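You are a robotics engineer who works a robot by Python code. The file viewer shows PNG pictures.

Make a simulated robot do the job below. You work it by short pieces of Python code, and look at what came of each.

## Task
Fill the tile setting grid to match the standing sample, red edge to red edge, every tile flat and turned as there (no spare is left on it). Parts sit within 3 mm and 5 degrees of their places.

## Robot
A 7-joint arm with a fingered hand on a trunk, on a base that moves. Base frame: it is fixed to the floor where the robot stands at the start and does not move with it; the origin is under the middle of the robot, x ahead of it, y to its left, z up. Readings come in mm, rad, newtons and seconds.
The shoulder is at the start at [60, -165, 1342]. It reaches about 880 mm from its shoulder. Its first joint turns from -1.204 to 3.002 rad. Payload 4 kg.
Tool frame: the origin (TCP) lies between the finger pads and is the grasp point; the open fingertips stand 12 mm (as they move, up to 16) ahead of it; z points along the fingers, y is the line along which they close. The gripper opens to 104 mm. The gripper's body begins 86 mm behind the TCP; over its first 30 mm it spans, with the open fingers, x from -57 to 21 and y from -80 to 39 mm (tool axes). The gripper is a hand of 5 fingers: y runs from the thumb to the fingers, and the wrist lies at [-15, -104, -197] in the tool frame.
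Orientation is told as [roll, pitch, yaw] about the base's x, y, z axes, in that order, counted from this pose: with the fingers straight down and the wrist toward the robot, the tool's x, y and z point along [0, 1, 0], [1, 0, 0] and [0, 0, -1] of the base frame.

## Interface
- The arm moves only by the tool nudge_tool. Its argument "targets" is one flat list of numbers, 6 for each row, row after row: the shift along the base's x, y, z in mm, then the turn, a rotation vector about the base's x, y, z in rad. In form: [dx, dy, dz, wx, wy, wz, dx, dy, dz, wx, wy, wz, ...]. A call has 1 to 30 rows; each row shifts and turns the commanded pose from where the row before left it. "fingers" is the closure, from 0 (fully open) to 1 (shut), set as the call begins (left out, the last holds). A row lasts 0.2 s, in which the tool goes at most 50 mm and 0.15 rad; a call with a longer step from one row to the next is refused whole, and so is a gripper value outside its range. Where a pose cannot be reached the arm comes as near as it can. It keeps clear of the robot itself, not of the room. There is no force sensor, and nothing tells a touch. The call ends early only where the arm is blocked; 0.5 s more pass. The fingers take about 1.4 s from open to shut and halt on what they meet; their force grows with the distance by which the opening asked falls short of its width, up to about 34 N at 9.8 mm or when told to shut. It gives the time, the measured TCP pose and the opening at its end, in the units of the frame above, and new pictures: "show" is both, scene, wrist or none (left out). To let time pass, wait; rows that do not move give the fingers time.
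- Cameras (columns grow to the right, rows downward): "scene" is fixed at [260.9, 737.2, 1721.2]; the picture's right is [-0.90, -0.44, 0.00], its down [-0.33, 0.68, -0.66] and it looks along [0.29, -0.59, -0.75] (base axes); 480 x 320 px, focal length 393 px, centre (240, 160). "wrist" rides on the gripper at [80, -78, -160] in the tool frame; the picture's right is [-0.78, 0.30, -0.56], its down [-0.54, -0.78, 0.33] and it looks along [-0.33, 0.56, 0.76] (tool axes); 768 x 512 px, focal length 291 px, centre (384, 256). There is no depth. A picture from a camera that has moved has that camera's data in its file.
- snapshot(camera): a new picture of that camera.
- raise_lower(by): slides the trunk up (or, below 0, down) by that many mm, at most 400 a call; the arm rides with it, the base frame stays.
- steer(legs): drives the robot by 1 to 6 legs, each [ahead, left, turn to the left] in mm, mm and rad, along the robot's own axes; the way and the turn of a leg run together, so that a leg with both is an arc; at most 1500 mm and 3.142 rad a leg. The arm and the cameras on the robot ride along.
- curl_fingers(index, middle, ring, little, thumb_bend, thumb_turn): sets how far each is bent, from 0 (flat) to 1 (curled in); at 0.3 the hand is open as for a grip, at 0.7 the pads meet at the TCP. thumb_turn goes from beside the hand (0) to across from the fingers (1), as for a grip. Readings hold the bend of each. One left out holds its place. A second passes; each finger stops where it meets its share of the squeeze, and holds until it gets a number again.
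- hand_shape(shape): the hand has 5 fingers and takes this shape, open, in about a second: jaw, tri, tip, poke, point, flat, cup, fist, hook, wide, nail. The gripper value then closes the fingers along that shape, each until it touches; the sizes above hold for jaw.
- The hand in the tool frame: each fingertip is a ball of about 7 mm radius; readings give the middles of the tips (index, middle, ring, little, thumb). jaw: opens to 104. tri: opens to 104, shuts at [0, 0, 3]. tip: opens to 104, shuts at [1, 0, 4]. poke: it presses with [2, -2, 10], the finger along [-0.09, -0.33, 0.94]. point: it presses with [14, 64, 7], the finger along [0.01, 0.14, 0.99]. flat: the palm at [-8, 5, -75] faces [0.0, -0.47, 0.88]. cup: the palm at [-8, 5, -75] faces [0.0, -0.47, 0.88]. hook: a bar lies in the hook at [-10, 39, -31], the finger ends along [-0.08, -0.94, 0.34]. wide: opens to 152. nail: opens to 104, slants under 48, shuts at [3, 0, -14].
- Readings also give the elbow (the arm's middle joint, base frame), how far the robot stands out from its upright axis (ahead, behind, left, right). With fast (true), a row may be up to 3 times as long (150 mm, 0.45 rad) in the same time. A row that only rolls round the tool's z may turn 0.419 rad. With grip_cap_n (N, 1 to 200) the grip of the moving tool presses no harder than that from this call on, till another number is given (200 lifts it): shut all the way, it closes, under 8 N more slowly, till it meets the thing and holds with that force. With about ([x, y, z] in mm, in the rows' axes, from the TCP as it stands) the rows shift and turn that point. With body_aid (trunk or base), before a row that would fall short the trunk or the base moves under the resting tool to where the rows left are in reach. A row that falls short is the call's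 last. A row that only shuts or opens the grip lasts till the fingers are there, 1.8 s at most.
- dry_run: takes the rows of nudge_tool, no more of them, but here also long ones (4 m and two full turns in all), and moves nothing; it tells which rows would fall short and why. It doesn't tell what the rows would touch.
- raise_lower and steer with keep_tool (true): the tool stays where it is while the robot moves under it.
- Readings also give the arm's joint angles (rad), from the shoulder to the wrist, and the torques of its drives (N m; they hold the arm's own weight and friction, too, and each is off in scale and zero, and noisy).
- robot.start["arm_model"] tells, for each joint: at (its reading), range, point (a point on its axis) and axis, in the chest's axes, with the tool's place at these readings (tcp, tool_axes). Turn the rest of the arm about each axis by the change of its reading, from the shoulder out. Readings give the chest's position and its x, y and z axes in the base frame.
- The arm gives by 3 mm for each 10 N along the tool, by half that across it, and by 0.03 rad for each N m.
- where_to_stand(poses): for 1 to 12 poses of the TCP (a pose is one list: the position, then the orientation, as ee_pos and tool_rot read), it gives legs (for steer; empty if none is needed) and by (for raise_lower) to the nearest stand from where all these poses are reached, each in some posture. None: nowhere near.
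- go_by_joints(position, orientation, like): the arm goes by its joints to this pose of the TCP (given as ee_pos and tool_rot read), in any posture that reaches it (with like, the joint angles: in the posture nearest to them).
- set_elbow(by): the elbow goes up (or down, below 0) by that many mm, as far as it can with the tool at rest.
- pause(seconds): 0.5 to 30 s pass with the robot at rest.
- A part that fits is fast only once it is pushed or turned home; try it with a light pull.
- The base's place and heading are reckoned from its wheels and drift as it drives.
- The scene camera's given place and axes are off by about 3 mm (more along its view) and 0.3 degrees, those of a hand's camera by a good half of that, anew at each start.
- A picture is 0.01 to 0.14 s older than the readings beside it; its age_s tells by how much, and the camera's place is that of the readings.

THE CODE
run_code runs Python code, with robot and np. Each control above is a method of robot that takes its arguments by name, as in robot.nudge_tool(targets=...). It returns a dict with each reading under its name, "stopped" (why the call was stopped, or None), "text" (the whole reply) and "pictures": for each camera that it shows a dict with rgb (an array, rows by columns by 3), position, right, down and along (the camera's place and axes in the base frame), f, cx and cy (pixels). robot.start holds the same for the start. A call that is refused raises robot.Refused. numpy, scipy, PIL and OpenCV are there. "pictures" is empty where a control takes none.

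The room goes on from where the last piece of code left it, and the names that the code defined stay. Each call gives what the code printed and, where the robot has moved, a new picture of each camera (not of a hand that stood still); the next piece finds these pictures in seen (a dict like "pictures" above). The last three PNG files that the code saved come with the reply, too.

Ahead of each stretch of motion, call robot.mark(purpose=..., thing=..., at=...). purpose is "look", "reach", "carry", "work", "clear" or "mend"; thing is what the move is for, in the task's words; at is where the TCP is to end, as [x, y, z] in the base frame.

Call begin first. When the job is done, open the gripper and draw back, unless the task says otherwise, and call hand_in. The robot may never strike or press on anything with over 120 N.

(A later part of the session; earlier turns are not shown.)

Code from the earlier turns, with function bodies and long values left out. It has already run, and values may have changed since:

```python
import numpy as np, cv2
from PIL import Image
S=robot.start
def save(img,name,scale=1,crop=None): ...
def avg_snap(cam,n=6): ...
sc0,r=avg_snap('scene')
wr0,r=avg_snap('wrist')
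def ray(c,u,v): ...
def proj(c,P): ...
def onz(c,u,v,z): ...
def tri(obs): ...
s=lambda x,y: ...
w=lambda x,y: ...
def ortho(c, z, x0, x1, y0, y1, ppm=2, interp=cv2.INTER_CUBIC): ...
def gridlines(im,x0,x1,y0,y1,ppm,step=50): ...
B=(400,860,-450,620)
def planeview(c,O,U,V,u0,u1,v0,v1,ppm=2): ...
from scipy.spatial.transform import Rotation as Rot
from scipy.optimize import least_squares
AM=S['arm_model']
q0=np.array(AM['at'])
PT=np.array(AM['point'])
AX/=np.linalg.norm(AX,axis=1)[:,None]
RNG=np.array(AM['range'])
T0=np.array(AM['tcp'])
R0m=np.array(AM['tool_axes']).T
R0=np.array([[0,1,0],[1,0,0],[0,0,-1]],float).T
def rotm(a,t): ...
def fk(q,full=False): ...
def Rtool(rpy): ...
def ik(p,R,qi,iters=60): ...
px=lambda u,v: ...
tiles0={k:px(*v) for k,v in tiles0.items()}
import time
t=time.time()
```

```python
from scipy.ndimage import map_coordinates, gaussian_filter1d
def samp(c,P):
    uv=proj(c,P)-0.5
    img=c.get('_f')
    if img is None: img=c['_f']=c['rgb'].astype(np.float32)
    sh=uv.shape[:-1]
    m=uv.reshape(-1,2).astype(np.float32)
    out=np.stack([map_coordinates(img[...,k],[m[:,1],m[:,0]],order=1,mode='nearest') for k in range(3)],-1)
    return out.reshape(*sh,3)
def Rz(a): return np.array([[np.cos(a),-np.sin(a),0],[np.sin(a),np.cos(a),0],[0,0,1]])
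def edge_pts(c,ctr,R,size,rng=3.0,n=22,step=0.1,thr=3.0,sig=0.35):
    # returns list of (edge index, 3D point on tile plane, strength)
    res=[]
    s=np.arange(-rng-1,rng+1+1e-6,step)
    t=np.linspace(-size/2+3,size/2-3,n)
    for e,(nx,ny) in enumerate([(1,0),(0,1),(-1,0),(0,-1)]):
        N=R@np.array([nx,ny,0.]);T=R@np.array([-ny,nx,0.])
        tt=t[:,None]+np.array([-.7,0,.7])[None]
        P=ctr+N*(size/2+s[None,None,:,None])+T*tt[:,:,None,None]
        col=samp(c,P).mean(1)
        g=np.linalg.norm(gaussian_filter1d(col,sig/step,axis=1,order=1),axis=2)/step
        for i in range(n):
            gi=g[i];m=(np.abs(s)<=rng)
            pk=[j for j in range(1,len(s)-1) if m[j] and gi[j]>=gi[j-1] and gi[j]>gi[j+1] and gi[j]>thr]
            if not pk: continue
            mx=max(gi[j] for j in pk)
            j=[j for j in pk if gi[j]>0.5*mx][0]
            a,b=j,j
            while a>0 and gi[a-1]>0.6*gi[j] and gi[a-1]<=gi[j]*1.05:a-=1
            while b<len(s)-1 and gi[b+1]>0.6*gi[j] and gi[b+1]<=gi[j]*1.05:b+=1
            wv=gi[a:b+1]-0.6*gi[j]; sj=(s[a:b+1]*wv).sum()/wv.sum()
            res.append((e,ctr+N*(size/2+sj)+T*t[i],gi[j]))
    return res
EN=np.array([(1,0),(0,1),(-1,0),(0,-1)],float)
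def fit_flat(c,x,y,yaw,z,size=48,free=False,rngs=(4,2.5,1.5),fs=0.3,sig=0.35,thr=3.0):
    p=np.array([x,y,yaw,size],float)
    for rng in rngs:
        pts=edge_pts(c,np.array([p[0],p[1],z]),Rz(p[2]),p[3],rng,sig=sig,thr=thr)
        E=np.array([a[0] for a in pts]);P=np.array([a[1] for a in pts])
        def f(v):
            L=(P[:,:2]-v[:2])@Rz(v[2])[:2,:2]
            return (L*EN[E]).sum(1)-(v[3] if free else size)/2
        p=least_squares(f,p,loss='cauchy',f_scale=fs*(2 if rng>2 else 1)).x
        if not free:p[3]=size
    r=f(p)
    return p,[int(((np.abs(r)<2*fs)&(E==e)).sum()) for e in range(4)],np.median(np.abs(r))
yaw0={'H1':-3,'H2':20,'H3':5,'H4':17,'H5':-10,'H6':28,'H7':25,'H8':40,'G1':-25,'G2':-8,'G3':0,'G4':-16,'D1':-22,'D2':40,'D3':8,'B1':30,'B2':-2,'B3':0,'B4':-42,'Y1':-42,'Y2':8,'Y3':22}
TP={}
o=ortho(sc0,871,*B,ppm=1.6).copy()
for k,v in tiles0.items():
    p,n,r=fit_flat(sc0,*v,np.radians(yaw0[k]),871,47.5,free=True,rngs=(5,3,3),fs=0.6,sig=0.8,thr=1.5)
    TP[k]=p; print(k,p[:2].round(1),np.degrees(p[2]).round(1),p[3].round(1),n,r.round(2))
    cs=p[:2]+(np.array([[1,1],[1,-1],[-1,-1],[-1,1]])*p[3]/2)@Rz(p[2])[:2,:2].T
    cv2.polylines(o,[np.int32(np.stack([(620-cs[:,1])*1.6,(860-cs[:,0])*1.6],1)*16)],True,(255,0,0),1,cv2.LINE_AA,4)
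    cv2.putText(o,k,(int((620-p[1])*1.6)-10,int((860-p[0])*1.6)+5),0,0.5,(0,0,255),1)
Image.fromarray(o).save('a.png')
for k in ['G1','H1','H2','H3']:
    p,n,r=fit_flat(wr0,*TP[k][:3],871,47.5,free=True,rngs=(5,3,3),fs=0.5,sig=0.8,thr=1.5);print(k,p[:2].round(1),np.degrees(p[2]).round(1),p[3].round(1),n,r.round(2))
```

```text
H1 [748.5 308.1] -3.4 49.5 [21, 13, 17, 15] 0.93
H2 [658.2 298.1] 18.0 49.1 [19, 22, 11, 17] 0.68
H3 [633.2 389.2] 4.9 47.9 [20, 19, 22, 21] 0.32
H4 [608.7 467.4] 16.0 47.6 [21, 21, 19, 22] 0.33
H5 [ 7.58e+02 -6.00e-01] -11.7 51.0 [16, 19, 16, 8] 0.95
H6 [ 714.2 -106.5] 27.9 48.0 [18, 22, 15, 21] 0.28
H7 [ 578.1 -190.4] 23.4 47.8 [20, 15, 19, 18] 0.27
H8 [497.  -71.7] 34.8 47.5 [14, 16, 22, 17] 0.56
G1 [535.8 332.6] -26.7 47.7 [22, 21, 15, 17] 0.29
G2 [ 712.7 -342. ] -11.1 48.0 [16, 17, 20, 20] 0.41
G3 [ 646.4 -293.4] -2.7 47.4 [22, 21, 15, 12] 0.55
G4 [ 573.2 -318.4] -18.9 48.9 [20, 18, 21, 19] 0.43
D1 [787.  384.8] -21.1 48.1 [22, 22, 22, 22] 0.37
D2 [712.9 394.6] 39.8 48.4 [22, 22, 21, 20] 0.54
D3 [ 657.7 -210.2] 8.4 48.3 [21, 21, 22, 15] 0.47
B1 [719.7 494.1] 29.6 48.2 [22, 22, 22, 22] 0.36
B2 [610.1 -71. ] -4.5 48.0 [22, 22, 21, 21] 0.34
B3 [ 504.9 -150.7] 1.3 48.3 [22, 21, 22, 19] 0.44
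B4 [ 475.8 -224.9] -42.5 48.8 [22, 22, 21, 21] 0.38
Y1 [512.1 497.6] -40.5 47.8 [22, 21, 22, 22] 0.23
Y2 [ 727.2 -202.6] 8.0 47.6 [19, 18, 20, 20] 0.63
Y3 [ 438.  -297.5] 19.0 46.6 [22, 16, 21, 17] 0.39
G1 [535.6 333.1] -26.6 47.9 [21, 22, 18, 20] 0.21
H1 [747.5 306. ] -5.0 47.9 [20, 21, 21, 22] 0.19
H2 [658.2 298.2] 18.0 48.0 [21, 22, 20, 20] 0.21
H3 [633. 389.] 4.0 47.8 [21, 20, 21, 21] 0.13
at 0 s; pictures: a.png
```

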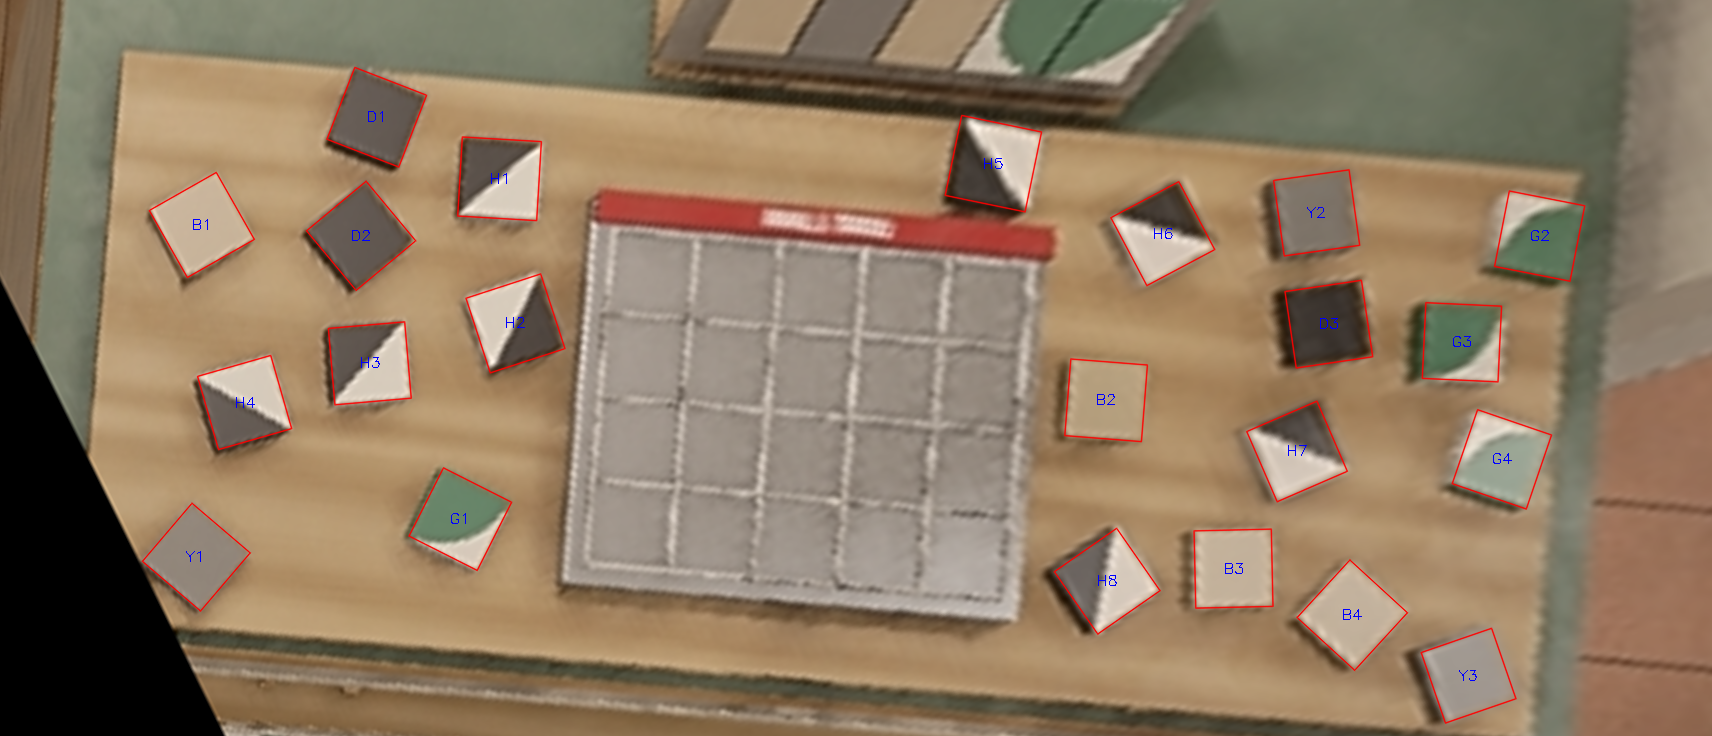

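```python
gy=np.radians(-4.7)
def cell0(r,c): # rough
    return np.array([599.,114.])+Rz(gy)[:2,:2]@np.array([(1.5-r)*52,(2-c)*52])
plan=[('G1',(3,3),63.3,-4.7),('H2',(1,3),18,-4.7),('H1',(1,1),-5,-4.7),('B1',(1,2),29.6,-4.7),('H6',(1,0),28,-4.7),('H7',(1,4),23.4,-4.7),
('G3',(3,4),-2.7,-4.7),('B3',(3,2),1.3,-4.7),('B4',(3,0),-42.5,-4.7),('Y3',(3,1),19,-4.7),
('H4',(0,0),16,85.3),('D2',(0,2),39.8,85.3),('H3',(0,4),94,85.3),('Y1',(2,0),49.5,85.3),('D3',(2,2),-81.6,-94.7),('G4',(2,4),-19,-94.7),
('H5',(0,3),-101.7,-94.7),('H8',(0,1),-55,-4.7),('G2',(2,3),-11,-4.7),('B2',(2,1),-4.5,-4.7)]
def reach(ch,xy,yaw,z=875):
    q,e,ps=ik(np.array([*xy,z])-ch,Rtool([0,0,0]),np.array([0.9,0.4,-0.6,1.2,0,-0.8,0.3]),25)
    for a in np.linspace(0,yaw,4)[1:]:
        q,e,ps=ik(np.array([*xy,z])-ch,Rtool([0,0,np.radians(a)]),q,20)
    return q,e,ps
for ch in [np.array([130,230,1270.]),np.array([130,230,1210.])]:
    print(ch)
    for k,rc,a,b in plan:
        s_=''
        for xy,yw in [(TP[k][:2],a),(cell0(*rc),b)]:
            q,e,ps=reach(ch,xy,yw)
            m=np.minimum(q-RNG[:,0],RNG[:,1]-q)
            s_+=f' | err {e:5.1f} q4 {q[3]:.2f} q6 {q[5]:.2f} margin {m.min():.2f}@{m.argmin()+1} elbow {(ps[3]+ch).round()}'
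        print(k,rc,s_)
```

```text
[ 130.  230. 1270.]
G1 (3, 3)  | err   0.0 q4 1.94 q6 -1.19 margin 0.57@4 elbow [ 367.  -50. 1003.] | err   0.0 q4 2.33 q6 -1.39 margin 0.18@4 elbow [ 190. -162. 1017.]
H2 (1, 3)  | err   0.0 q4 1.71 q6 -1.34 margin 0.66@2 elbow [ 386.   -6. 1001.] | err   0.0 q4 2.03 q6 -1.35 margin 0.48@4 elbow [ 267. -139. 1009.]
H1 (1, 1)  | err   0.0 q4 1.30 q6 -1.37 margin 0.48@2 elbow [ 441.   55. 1041.] | err   0.0 q4 1.97 q6 -1.50 margin 0.51@6 elbow [307. -58. 975.]
B1 (1, 2)  | err   0.0 q4 0.92 q6 -0.97 margin 0.19@2 elbow [ 476.  154. 1109.] | err   0.0 q4 2.01 q6 -1.44 margin 0.50@4 elbow [ 288. -100.  989.]
H6 (1, 0)  | err   0.0 q4 1.37 q6 -0.97 margin 1.04@6 elbow [ 310. -194. 1085.] | err   0.0 q4 1.89 q6 -1.55 margin 0.46@6 elbow [326. -18. 970.]
H7 (1, 4)  | err   0.0 q4 1.66 q6 -0.55 margin 0.85@4 elbow [ 197. -269. 1204.] | err   0.0 q4 2.03 q6 -1.25 margin 0.49@4 elbow [ 245. -173. 1033.]
G3 (3, 4)  | err   0.0 q4 1.32 q6 -0.74 margin 1.20@4 elbow [ 233. -247. 1140.] | err   0.0 q4 2.32 q6 -1.23 margin 0.19@4 elbow [ 169. -203. 1061.]
B3 (3, 2)  | err   0.0 q4 2.07 q6 -0.97 margin 0.44@4 elbow [  81. -189. 1071.] | err   0.0 q4 2.31 q6 -1.51 margin 0.21@4 elbow [ 207. -110.  979.]
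B4 (3, 0)  | err   0.0 q4 2.10 q6 -1.32 margin 0.41@4 elbow [  82. -108.  997.] | err   0.0 q4 2.17 q6 -1.63 margin 0.34@4 elbow [228.   3. 937.]
Y3 (3, 1)  | err   0.0 q4 1.63 q6 -1.28 margin 0.63@1 elbow [  78. -168. 1048.] | err   0.0 q4 2.25 q6 -1.59 margin 0.26@4 elbow [218. -51. 951.]
H4 (0, 0)  | err   0.0 q4 1.44 q6 -1.41 margin 0.31@2 elbow [ 436.  114. 1041.] | err   0.0 q4 1.34 q6 -1.21 margin 0.80@6 elbow [ 425.  -73. 1067.]
D2 (0, 2)  | err   0.0 q4 1.27 q6 -1.02 margin 0.50@2 elbow [ 462.   51. 1066.] | err   0.0 q4 1.37 q6 -1.27 margin 0.73@6 elbow [ 391. -129. 1076.]
H3 (0, 4)  | err   0.0 q4 1.28 q6 -1.10 margin 0.57@2 elbow [ 466.   27. 1076.] | err   0.0 q4 1.30 q6 -1.35 margin 0.66@6 elbow [ 361. -167. 1090.]
Y1 (2, 0)  | err   0.0 q4 1.65 q6 -1.26 margin 0.37@2 elbow [ 416.   95. 1017.] | err   0.0 q4 1.77 q6 -1.14 margin 0.74@4 elbow [ 373. -123. 1054.]
D3 (2, 2)  | err   0.0 q4 1.49 q6 -1.71 margin 0.30@6 elbow [ 312. -154. 1040.] | err   2.2 q4 1.75 q6 -2.00 margin 0.01@6 elbow [268. 186. 961.]
G4 (2, 4)  | err   0.0 q4 1.55 q6 -0.41 margin 0.92@1 elbow [ 204. -274. 1250.] | err   0.0 q4 1.88 q6 -1.97 margin 0.03@6 elbow [265. 124. 943.]
H5 (0, 3)  | err   0.0 q4 0.92 q6 -1.90 margin 0.11@6 elbow [ 449.   55. 1050.] | err   0.0 q4 1.43 q6 -2.00 margin 0.01@6 elbow [363. 110. 981.]
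H8 (0, 1)  | err   0.0 q4 2.28 q6 -1.73 margin 0.24@4 elbow [ 147. -137.  999.] | err   0.0 q4 1.80 q6 -1.43 margin 0.57@6 elbow [343. -52. 990.]
G2 (2, 3)  | err   0.0 q4 0.89 q6 -0.81 margin 0.86@4 elbow [ 315. -214. 1121.] | err   0.0 q4 2.19 q6 -1.38 margin 0.32@4 elbow [ 229. -152. 1011.]
B2 (2, 1)  | err   0.0 q4 1.97 q6 -1.06 margin 0.55@4 elbow [ 214. -214. 1076.] | err   0.0 q4 2.12 q6 -1.56 margin 0.39@4 elbow [266. -58. 962.]
[ 130.  230. 1210.]
G1 (3, 3)  | err   0.0 q4 2.04 q6 -1.33 margin 0.48@4 elbow [391. -46. 959.] | err   0.0 q4 2.45 q6 -1.54 margin 0.06@4 elbow [ 231. -188.  986.]
H2 (1, 3)  | err   0.0 q4 1.81 q6 -1.47 margin 0.53@6 elbow [415. -12. 967.] | err   0.0 q4 2.13 q6 -1.48 margin 0.38@4 elbow [ 298. -165.  984.]
H1 (1, 1)  | err   0.0 q4 1.40 q6 -1.50 margin 0.51@2 elbow [ 461.   47. 1006.] | err   0.0 q4 2.06 q6 -1.65 margin 0.35@6 elbow [348. -79. 946.]
B1 (1, 2)  | err   0.0 q4 1.04 q6 -1.08 margin 0.23@2 elbow [ 493.  143. 1078.] | err   0.0 q4 2.11 q6 -1.57 margin 0.40@4 elbow [ 326. -126.  963.]
H6 (1, 0)  | err   0.0 q4 1.47 q6 -1.08 margin 0.93@6 elbow [ 312. -206. 1044.] | err   0.0 q4 1.99 q6 -1.71 margin 0.30@6 elbow [366. -31. 935.]
H7 (1, 4)  | err   0.0 q4 1.75 q6 -0.92 margin 0.76@4 elbow [ 168. -254. 1093.] | err   0.0 q4 2.13 q6 -1.36 margin 0.39@4 elbow [ 268. -196. 1006.]
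G3 (3, 4)  | err   0.0 q4 1.41 q6 -0.84 margin 1.10@4 elbow [ 226. -257. 1107.] | err   0.0 q4 2.44 q6 -1.36 margin 0.07@4 elbow [ 194. -225. 1032.]
B3 (3, 2)  | err   0.0 q4 2.17 q6 -1.20 margin 0.34@4 elbow [  90. -180.  996.] | err   0.0 q4 2.42 q6 -1.70 margin 0.09@4 elbow [ 260. -135.  943.]
B4 (3, 0)  | err   0.0 q4 2.20 q6 -1.47 margin 0.31@4 elbow [  91. -140.  957.] | err   0.0 q4 2.28 q6 -1.83 margin 0.17@6 elbow [260.  21. 880.]
Y3 (3, 1)  | err   0.0 q4 1.72 q6 -1.40 margin 0.61@6 elbow [  81. -179.  999.] | err   0.0 q4 2.37 q6 -1.80 margin 0.15@4 elbow [266. -58. 902.]
H4 (0, 0)  | err   0.0 q4 1.54 q6 -1.52 margin 0.32@2 elbow [ 466.  112. 1017.] | err   0.0 q4 1.44 q6 -1.30 margin 0.70@6 elbow [ 435.  -81. 1026.]
D2 (0, 2)  | err   0.0 q4 1.37 q6 -1.14 margin 0.52@2 elbow [ 478.   44. 1031.] | err   0.0 q4 1.47 q6 -1.36 margin 0.65@6 elbow [ 398. -139. 1035.]
H3 (0, 4)  | err   0.0 q4 1.38 q6 -1.20 margin 0.58@2 elbow [ 478.   22. 1035.] | err   0.0 q4 1.40 q6 -1.43 margin 0.57@6 elbow [ 364. -178. 1049.]
Y1 (2, 0)  | err   0.0 q4 1.74 q6 -1.38 margin 0.36@2 elbow [447.  99. 990.] | err   0.0 q4 1.87 q6 -1.26 margin 0.65@4 elbow [ 386. -126. 1009.]
D3 (2, 2)  | err   0.0 q4 1.59 q6 -1.82 margin 0.19@6 elbow [ 321. -186. 1021.] | err  53.5 q4 1.84 q6 -2.00 margin 0.01@2 elbow [287. 197. 912.]
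G4 (2, 4)  | err   0.0 q4 1.64 q6 -1.01 margin 0.81@1 elbow [ 155. -239. 1060.] | err   0.4 q4 1.97 q6 -2.00 margin 0.01@6 elbow [291. 162. 900.]
H5 (0, 3)  | err  19.8 q4 1.04 q6 -2.00 margin 0.01@6 elbow [ 457.   51. 1000.] | err   6.8 q4 1.52 q6 -2.00 margin 0.01@6 elbow [375. 153. 938.]
H8 (0, 1)  | err   0.0 q4 2.39 q6 -1.89 margin 0.11@6 elbow [ 187. -193.  988.] | err   0.0 q4 1.89 q6 -1.57 margin 0.43@6 elbow [376. -70. 959.]
G2 (2, 3)  | err   0.0 q4 1.02 q6 -0.93 margin 0.98@4 elbow [ 306. -228. 1081.] | err   0.0 q4 2.30 q6 -1.51 margin 0.21@4 elbow [ 266. -179.  985.]
B2 (2, 1)  | err   0.0 q4 2.07 q6 -1.17 margin 0.45@4 elbow [ 225. -231. 1046.] | err   0.0 q4 2.22 q6 -1.74 margin 0.27@6 elbow [315. -78. 928.]
at 0 s; pictures: none, as the robot has not moved
```

```python
robot.mark(purpose="reach",thing="tiles and setting grid",at=[371,430,981])
r=robot.steer(legs=[[130,230,0]])
print(r['text'])
```

```text
time: 2.3
ee_pos: [369.2, 421.5, 981.1]
tool_rot: [-0.001, 0.0, 0.0]
width: 103.6
shape: jaw
bend: [0.3, 0.3, 0.3, 0.3, 0.3, 0.97]
fingertips: [[6.4, 58.1, 2.9], [-11.3, 58.7, 4.3], [-27.9, 59.0, -0.4], [-43.3, 57.3, -19.0], [-0.2, -58.0, 1.9]]
joint angles: [0.129, -0.169, -1.401, 1.99, -0.593, -1.988, 1.108]
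joint torques: [4.39, -9.55, 0.24, 5.59, -0.68, 0.25, -0.18]
elbow: [236.8, 135.0, 1011.7]
trunk travel left (down, up): [-837.0, 73.0]
robot x, y, heading: [130.4, 223.9, -0.001]
stands out: [317.0, 240.0, 240.0, 240.0]
chest position: [130.2, 223.4, 1341.1]
chest axes: [[1.0, -0.0005, -0.0009], [0.0005, 1.0, -0.0002], [0.0009, 0.0002, 1.0]]
at 2 s; pictures: scene, wrist
```

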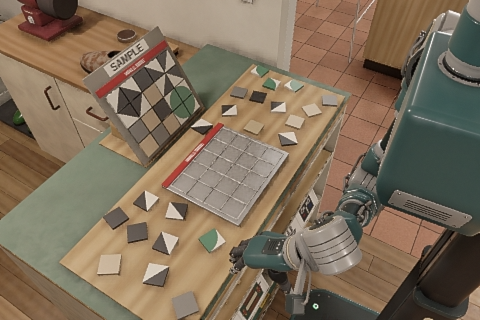

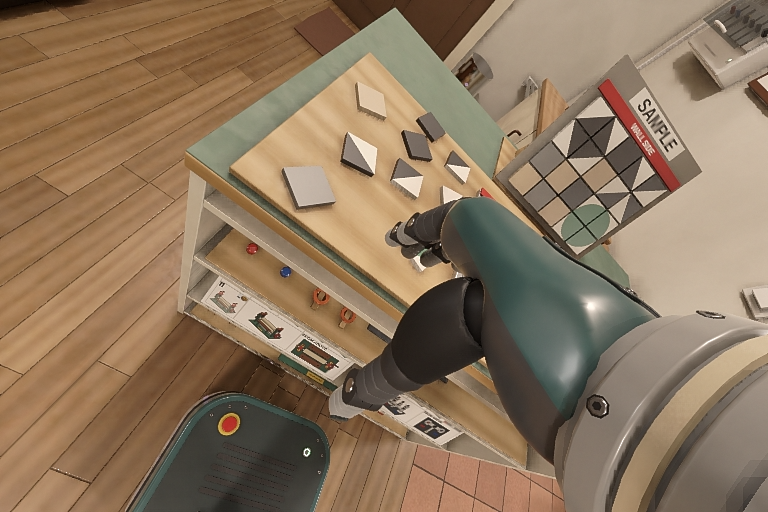

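```python
wr1,r=avg_snap('wrist'); sc1,_=avg_snap('scene',2)
print(sc1['position'],wr1['position'])
for k in ['Y1','H4','H3','B1','D2','D1','H1']:
    p,n,e=fit_flat(wr1,*TP[k][:3],871,48,free=True,rngs=(6,3,2),fs=0.4,sig=0.6,thr=1.5);print(k,p[:2].round(1),(p[:2]-TP[k][:2]).round(1),np.degrees(p[2]).round(1),p[3].round(2),n,e.round(2))
robot.mark(purpose="reach",thing="first tile",at=[536,333,905])
r=robot.hand_shape(shape='tri'); print(r['text'])
save(wr1['rgb'],'a.png',6,(270,70,480,230))
```

```text
[ 260.9  737.2 1721.2] [ 292.3  502.8 1140.5]
Y1 [512.4 499.4] [0.4 1.8] -41.1 47.55 [22, 22, 22, 22] 0.11
H4 [608.6 469.2] [-0.1  1.8] 16.3 48.05 [22, 20, 21, 22] 0.18
H3 [633.6 391.4] [0.4 2.2] 4.2 47.85 [21, 20, 22, 22] 0.14
B1 [720.  495.3] [0.3 1.2] 28.5 48.04 [22, 21, 22, 20] 0.26
D2 [713.4 396.8] [0.5 2.2] 39.1 47.66 [21, 22, 20, 17] 0.35
D1 [786.5 385.2] [-0.5  0.4] -21.1 48.44 [21, 22, 21, 16] 0.26
H1 [748.7 308.5] [0.1 0.4] -4.5 47.85 [21, 17, 22, 22] 0.16
time: 3.2
ee_pos: [369.2, 421.4, 981.4]
tool_rot: [-0.001, 0.0, 0.0]
width: 102.1
shape: tri
bend: [0.31, 0.3, 0.94, 0.93, 0.3, 0.97]
fingertips: [[9.1, 58.5, 3.0], [-8.6, 59.4, 4.0], [-25.4, -7.2, -53.2], [-36.9, -8.5, -56.6], [-0.2, -58.0, 1.9]]
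joint angles: [0.129, -0.169, -1.401, 1.991, -0.593, -1.988, 1.108]
joint torques: [4.29, -9.42, 0.36, 5.06, -0.62, 0.23, -0.13]
elbow: [234.8, 134.6, 1015.3]
trunk travel left (down, up): [-837.0, 73.0]
robot x, y, heading: [130.6, 224.2, -0.001]
stands out: [317.0, 240.0, 240.0, 240.0]
chest position: [130.1, 223.3, 1341.1]
chest axes: [[1.0, -0.0006, -0.0006], [0.0006, 1.0, 0.0001], [0.0006, -0.0001, 1.0]]
at 3 s; pictures: scene, wrist, a.png
```

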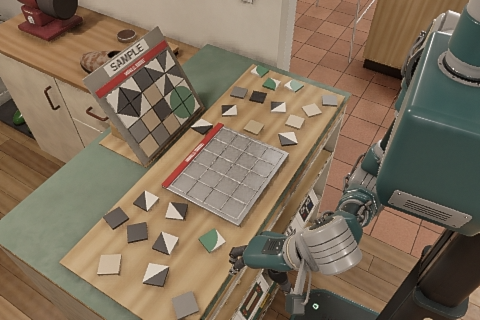

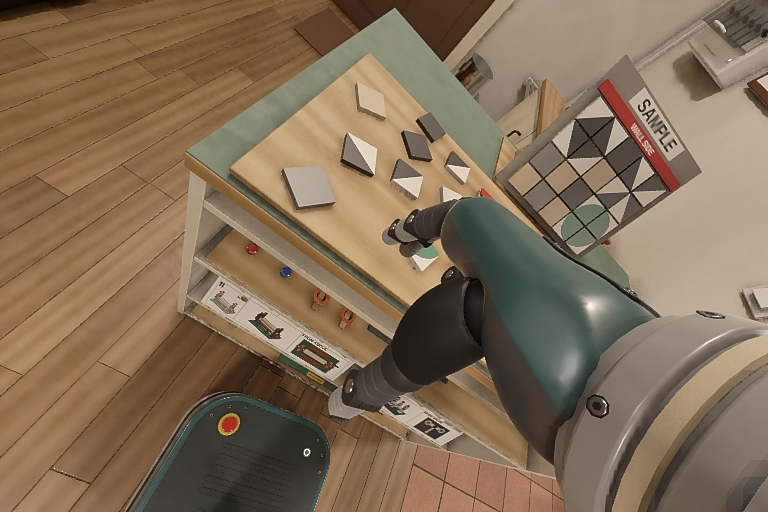

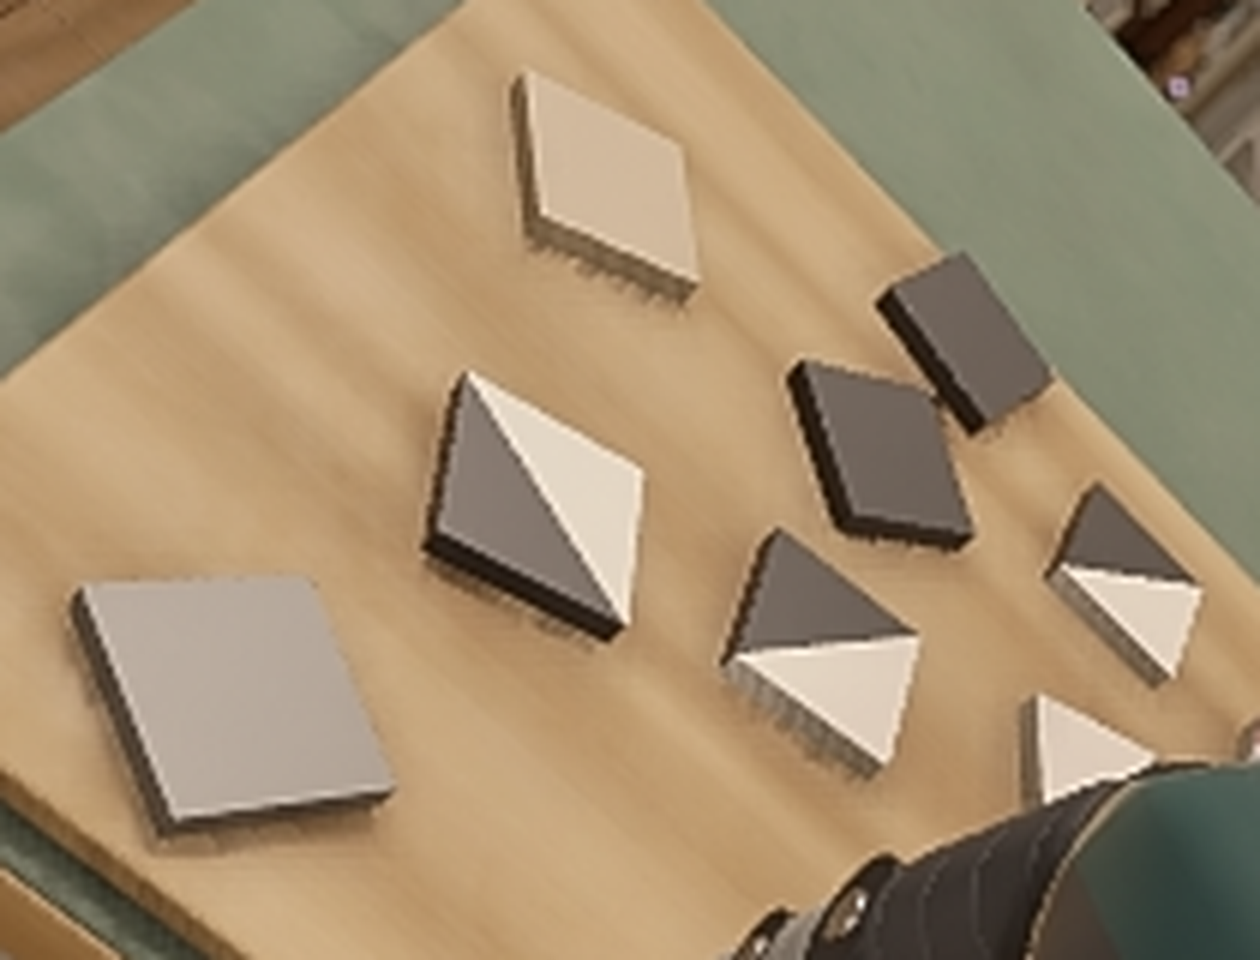

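```python
ST={'r':r}
LOG=[]
def pose(r=None):
    r=r or ST['r']; return np.array(r['ee_pos'],float),Rtool(r['tool_rot'])
def Ryaw(deg): return Rtool([0,0,np.radians(deg)])
def rows_for(p0,Ra,way,Rb,vmax=45.,wmax=0.14,turn=(0.,1.),rad=25.,acc=14.,vend=None):
    # polyline with rounded corners, eased speed; the turn runs over the share 'turn' of the way
    W=[np.array(p0,float)]+[np.array(w,float) for w in way]
    pts=[W[0]]
    for i in range(1,len(W)-1):
        a,b,c=W[i-1],W[i],W[i+1]
        la,lc=np.linalg.norm(b-a),np.linalg.norm(c-b)
        A=b+(a-b)/max(la,1e-9)*min(rad,la*0.5);C=b+(c-b)/max(lc,1e-9)*min(rad*2,lc*0.5)
        for t in np.linspace(0,1,20): pts.append((1-t)**2*A+2*t*(1-t)*b+t*t*C)
    pts.append(W[-1]);pts=np.array(pts)
    s=np.r_[0,np.cumsum(np.linalg.norm(np.diff(pts,axis=0),axis=1))];L=max(s[-1],1e-6)
    rv=Rot.from_matrix(Rb@Ra.T).as_rotvec();ang=np.linalg.norm(rv)
    u=np.linspace(0,1,801);P=np.stack([np.interp(u*L,s,pts[:,k]) for k in range(3)],1)
    f=np.clip((u-turn[0])/(turn[1]-turn[0]),0,1)
    um=(u[1:]+u[:-1])/2
    v=np.minimum(vmax,np.minimum(np.sqrt(2*acc*um*L+4),np.sqrt(2*acc*(1-um)*L+4)))
    dt=np.maximum(np.diff(u)*L/v,np.diff(f)*ang/wmax)
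    T=np.r_[0,np.cumsum(dt)];n=max(1,int(np.ceil(T[-1])))
    uu=np.interp(np.linspace(0,T[-1],n+1),T,u)
    PP=np.stack([np.interp(uu,u,P[:,k]) for k in range(3)],1);ff=np.interp(uu,u,f)
    return np.hstack([np.diff(PP,axis=0),np.diff(ff)[:,None]*rv[None]])
def send(rows,fingers=None,show='wrist',**kw):
    a=dict(targets=[float(round(x,5)) for x in np.asarray(rows).ravel()],show=show,**kw)
    if fingers is not None:a['fingers']=float(fingers)
    r=robot.nudge_tool(**a);ST['r']=r;LOG.append(r)
    if r['stopped']:print('STOPPED',r['stopped'],r['text'])
    return r
def go(way,Rb,fingers=None,show='wrist',kw={},**k):
    p,Ra=pose();rows=rows_for(p,Ra,way,Rb,**k)
    r=send(rows,fingers,show,**kw)
    p2,R2=pose()
    print('t',r['time'],'rows',len(rows),'at',p2,'err',(p2-np.array(way[-1])).round(1),'rot err',np.degrees(Rot.from_matrix(R2@Rb.T).as_rotvec()).round(2),'w',r['width'])
    return r
def dry(poses):
    p,Ra=pose();rows=[]
    for q,yaw in poses:
        Rb=Ryaw(yaw);rows+=[*(np.array(q)-p),*Rot.from_matrix(Rb@Ra.T).as_rotvec()];p,Ra=np.array(q,float),Rb
    return robot.dry_run(targets=[float(x) for x in rows])['text']
print(dry([([536,334,905],63.3),([*cell0(3,3),900],-4.7),([573,-318,878],-19),([*cell0(2,4),885],-94.7)]))
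print(dry([([720,495,878],28.5),([*cell0(1,2),900],-4.7),([712,-341,878],-11),([*cell0(2,4),905],-4.7),([758,0,878],-101.7),([*cell0(0,3),885],-94.7)]))
robot.mark(purpose="reach",thing="green quarter-circle tile",at=[536,334,879])
r=go([[520,342,945],[536,334.5,908]],Ryaw(63.3),fingers=0.38,turn=(0,0.9))
print(r['text'])
```

```text
every row is in reach
fingertips at the last pose, as now bent (base frame): [[569.0, -45.0, 882.0], [551.0, -45.0, 881.0], [540.0, 22.0, 938.0], [529.0, 25.0, 942.0], [569.0, 72.0, 883.0]]
every row is in reach
fingertips at the last pose, as now bent (base frame): [[677.0, -2.0, 882.0], [659.0, -2.0, 881.0], [648.0, 65.0, 938.0], [637.0, 68.0, 942.0], [677.0, 115.0, 883.0]]
t 5.9 rows 11 at [536.1 334.9 907.4] err [ 0.1  0.4 -0.6] rot err [-0.26  0.13  0.13] w 64.3
time: 5.9
ee_pos: [536.1, 334.9, 907.4]
tool_rot: [0.0, 0.005, 1.107]
width: 64.3
shape: tri
bend: [0.45, 0.45, 0.95, 0.96, 0.46, 0.99]
fingertips: [[9.1, 39.3, 4.4], [-8.0, 39.3, 4.0], [-24.7, -6.8, -54.7], [-36.2, -7.4, -61.5], [-0.3, -40.0, 2.3]]
joint angles: [0.613, 0.407, -1.201, 1.848, 0.641, -1.051, 0.126]
joint torques: [12.48, -0.85, 5.0, 4.94, -0.17, 0.6, -0.13]
elbow: [378.8, -57.9, 1084.1]
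joints allow a turn about the tool's z of: [1.745, -3.316]
trunk travel left (down, up): [-837.0, 73.0]
robot x, y, heading: [130.6, 224.2, -0.001]
stands out: [474.0, 240.0, 240.0, 353.0]
chest position: [132.0, 221.4, 1342.3]
chest axes: [[1.0, -0.0006, -0.0021], [0.0006, 1.0, 0.0015], [0.0021, -0.0015, 1.0]]
at 6 s; pictures: scene, wrist
```

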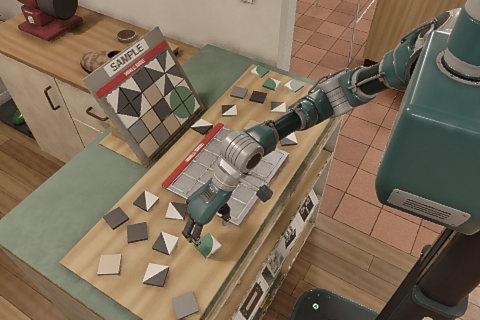

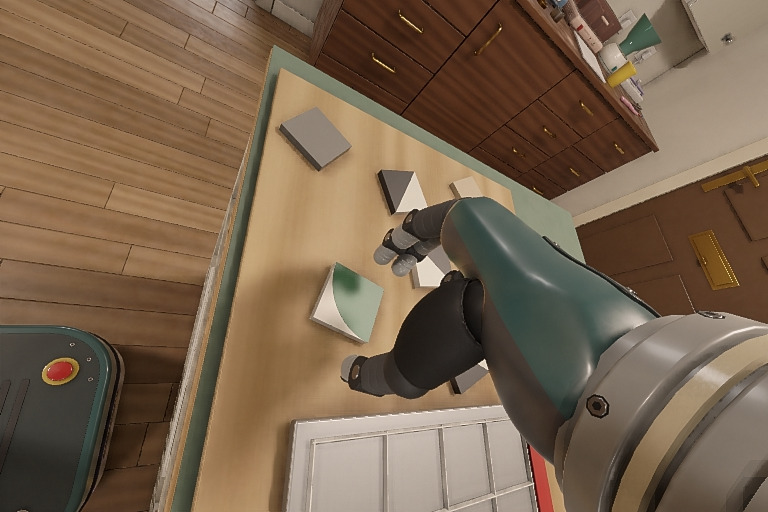

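```python
wr2,r=avg_snap('wrist',8)
save(wr2['rgb'],'a.png',7,(290,220,460,400))
save(wr2['rgb'],'b.png',5,(275,395,555,512))
for z in (869,870,871,872,873):
    p,n,e=fit_flat(wr2,536,334.5,np.radians(-26.7),z,48,free=True,rngs=(4,2,1.5),fs=0.25);print(z,p[:2].round(2),np.degrees(p[2]).round(2),p[3].round(2),n,e.round(2))
for k in ['Y1']:
  for z in (870,871,872):
    p,n,e=fit_flat(wr2,512.4,499.4,np.radians(-41),z,48,free=True,rngs=(4,2,1.5),fs=0.25);print(z,p[:2].round(2),np.degrees(p[2]).round(2),p[3].round(2),n,e.round(2))
```

```text
869 [537.17 332.93] -23.12 44.35 [2, 12, 4, 7] 0.54
870 [536.49 333.57] -26.46 42.94 [2, 10, 6, 7] 0.45
871 [538.22 333.56] -27.45 44.52 [4, 8, 5, 7] 0.56
872 [537.6  332.89] -26.91 45.21 [5, 7, 4, 4] 0.6
873 [537.46 333.47] -32.47 42.35 [3, 9, 6, 9] 0.37
870 [511.03 497.69] -41.06 47.4 [21, 22, 22, 22] 0.05
871 [510.62 496.7 ] -41.06 47.16 [21, 22, 22, 22] 0.05
872 [510.21 495.7 ] -41.06 46.92 [21, 22, 22, 22] 0.05
at 6 s; pictures: a.png, b.png
```

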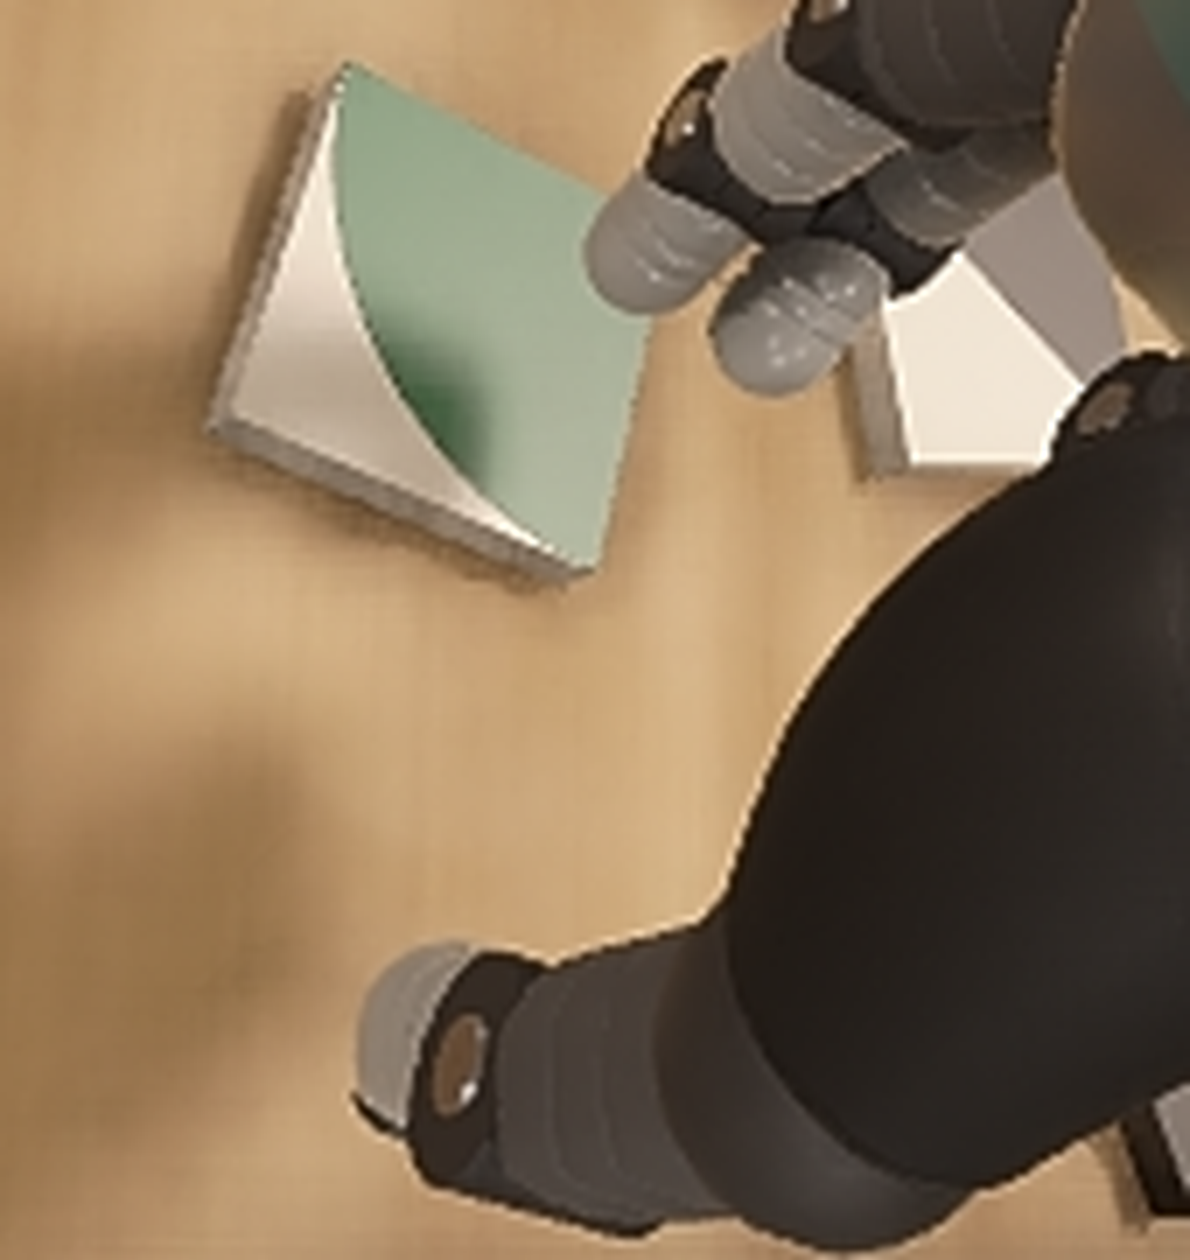

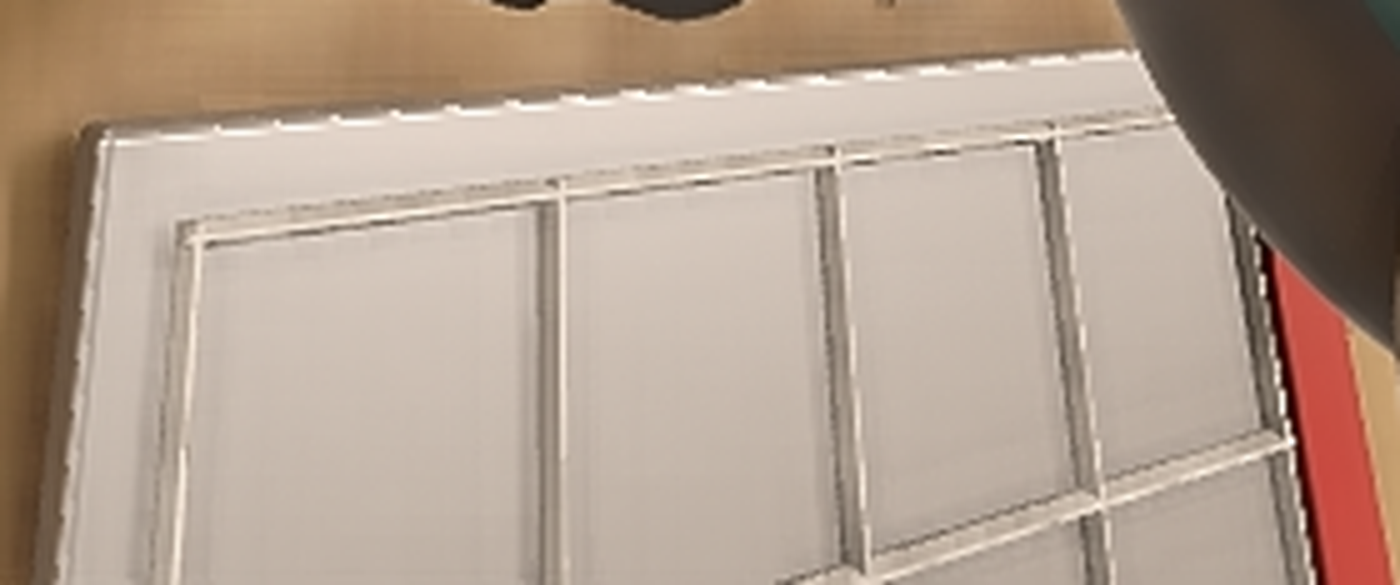

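```python
pa=ST['r']['pictures']['wrist']
rs=robot.snapshot(camera='wrist'); pb=rs['pictures']['wrist']
print(pa['position'],pb['position'],wr2['position'],pa['age_s'],pb['age_s'], seen['wrist']['position'] if 'wrist' in seen else None)
ims=[Image.fromarray(p['rgb']).crop((280,200,460,440)).resize((540,720),Image.LANCZOS) for p in (pa,pb,wr2)]
Image.fromarray(np.hstack([np.array(i) for i in ims])).save('a.png')
s2=robot.snapshot(camera='scene')['pictures']['scene']
ims=[Image.fromarray(p['rgb']).crop((170,200,250,280)).resize((640,640),Image.LANCZOS) for p in (sc0,s2)]
Image.fromarray(np.hstack([np.array(i) for i in ims])).save('b.png')
print(proj(wr2,[536,334.5,871]))
```

```text
[ 430.3  301.1 1066.7] [ 430.6  301.1 1067.2] [ 430.6  301.1 1067.2] 0.063 0.08 [ 430.3  301.1 1066.8]
[351.95269883 318.65212142]
at 6 s; pictures: a.png, b.png
```

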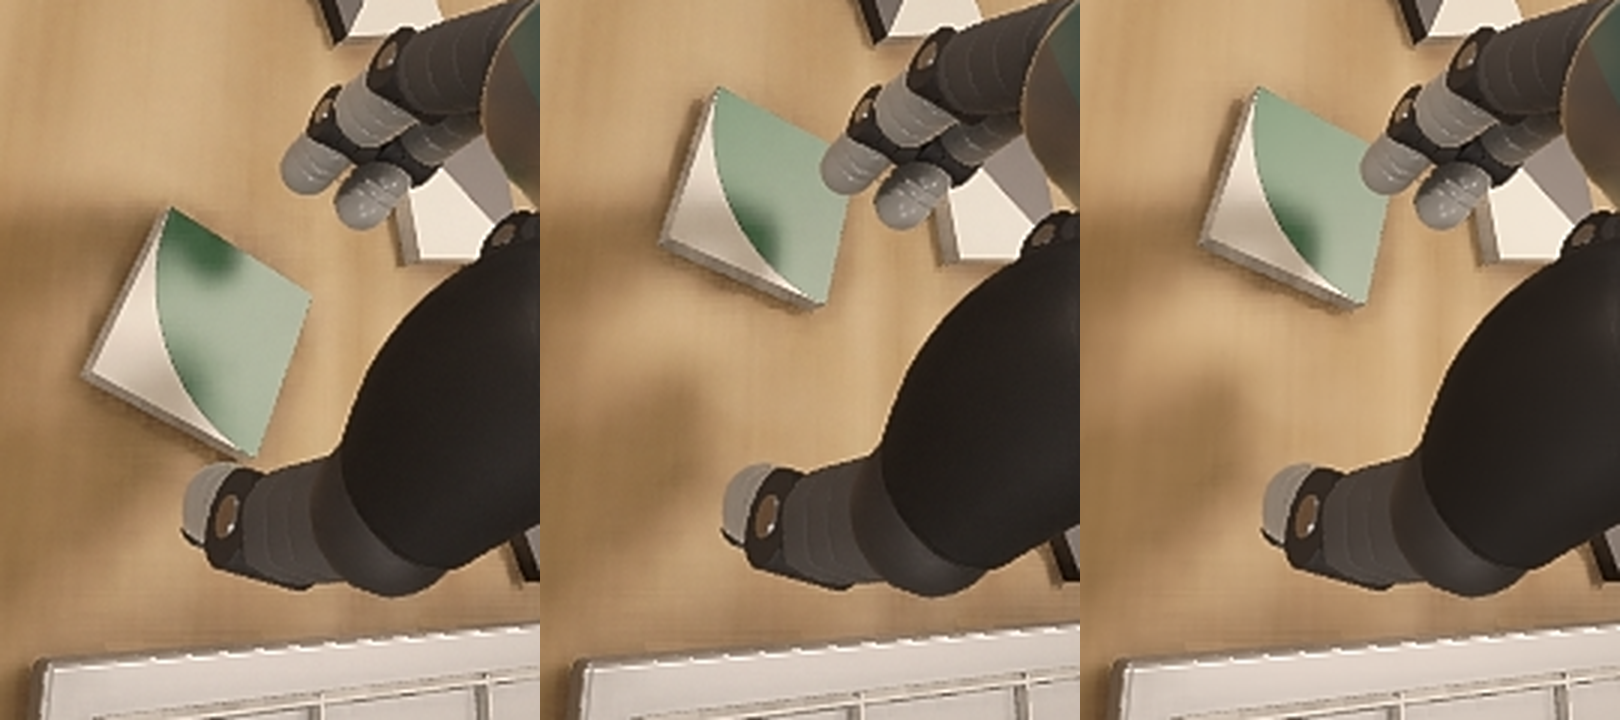

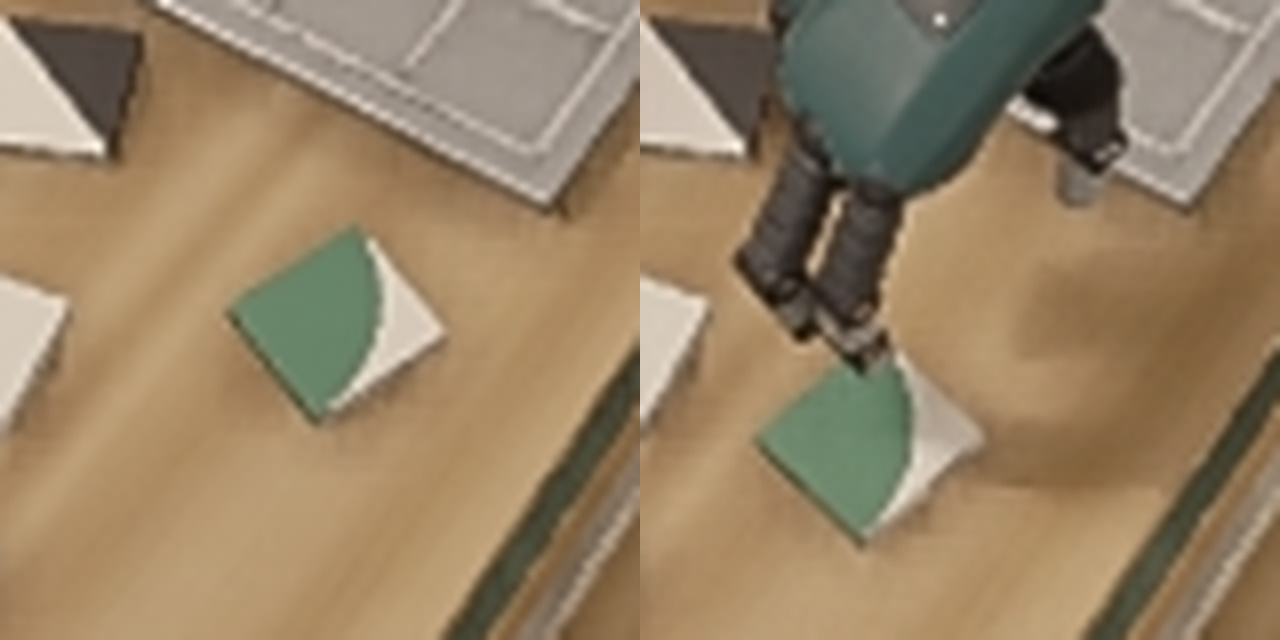

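```python
import time
cs=[onz(wr2,290+u/7,220+v/7,871) for u,v in [(348,63),(222,415),(597,568)]]
print(np.round(cs,1)); c0=(cs[0]+cs[2])/2; d=cs[2]-cs[1]; print(c0,np.degrees(np.arctan2(d[1],d[0])))
yw=np.arctan2(d[1],d[0])
for c in (wr2,):
  for z in (869,870,871,872):
    p,n,e=fit_flat(c,c0[0],c0[1],yw,z,48,free=True,rngs=(4,2,1.5),fs=0.25);print(z,p[:2].round(2),np.degrees(p[2]).round(2),p[3].round(2),n,e.round(2))
time.sleep(1.0)
wr3,r=avg_snap('wrist',4)
p,n,e=fit_flat(wr3,c0[0],c0[1],yw,871,48,free=True,rngs=(4,2,1.5),fs=0.25);print('now',p[:2].round(2),np.degrees(p[2]).round(2),p[3].round(2),n,e.round(2))
sc2,_=avg_snap('scene',4)
p,n,e=fit_flat(sc2,*p[:3],871,48,free=True,rngs=(4,3),fs=0.6,sig=0.8,thr=1.5);print('scene',p[:2].round(2),np.degrees(p[2]).round(2),p[3].round(2),n,e.round(2))
o=ortho(sc2,871,*B,ppm=1.6).copy()
for k,p in TP.items():
    cs=p[:2]+(np.array([[1,1],[1,-1],[-1,-1],[-1,1]])*24)@Rz(p[2])[:2,:2].T
    cv2.polylines(o,[np.int32(np.stack([(620-cs[:,1])*1.6,(860-cs[:,0])*1.6],1)*16)],True,(255,0,0),1,cv2.LINE_AA,4)
Image.fromarray(o).save('a.png')
```

```text
[[528.1 407.5 871. ]
 [512.1 363.1 871. ]
 [557.9 348.8 871. ]]
[543.03852985 378.15926081 871.        ] -17.33712787509451
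869 [544.06 378.84] -18.68 47.61 [17, 18, 18, 21] 0.09
870 [543.49 378.45] -18.7 47.38 [17, 18, 18, 21] 0.09
871 [542.92 378.06] -18.69 47.14 [17, 18, 18, 21] 0.09
872 [542.34 377.67] -18.68 46.89 [18, 18, 18, 21] 0.08
now [542.92 378.06] -18.72 47.14 [17, 18, 18, 21] 0.08
scene [545.71 380.31] -19.05 47.6 [20, 22, 9, 17] 0.29
at 6 s; pictures: a.png
```

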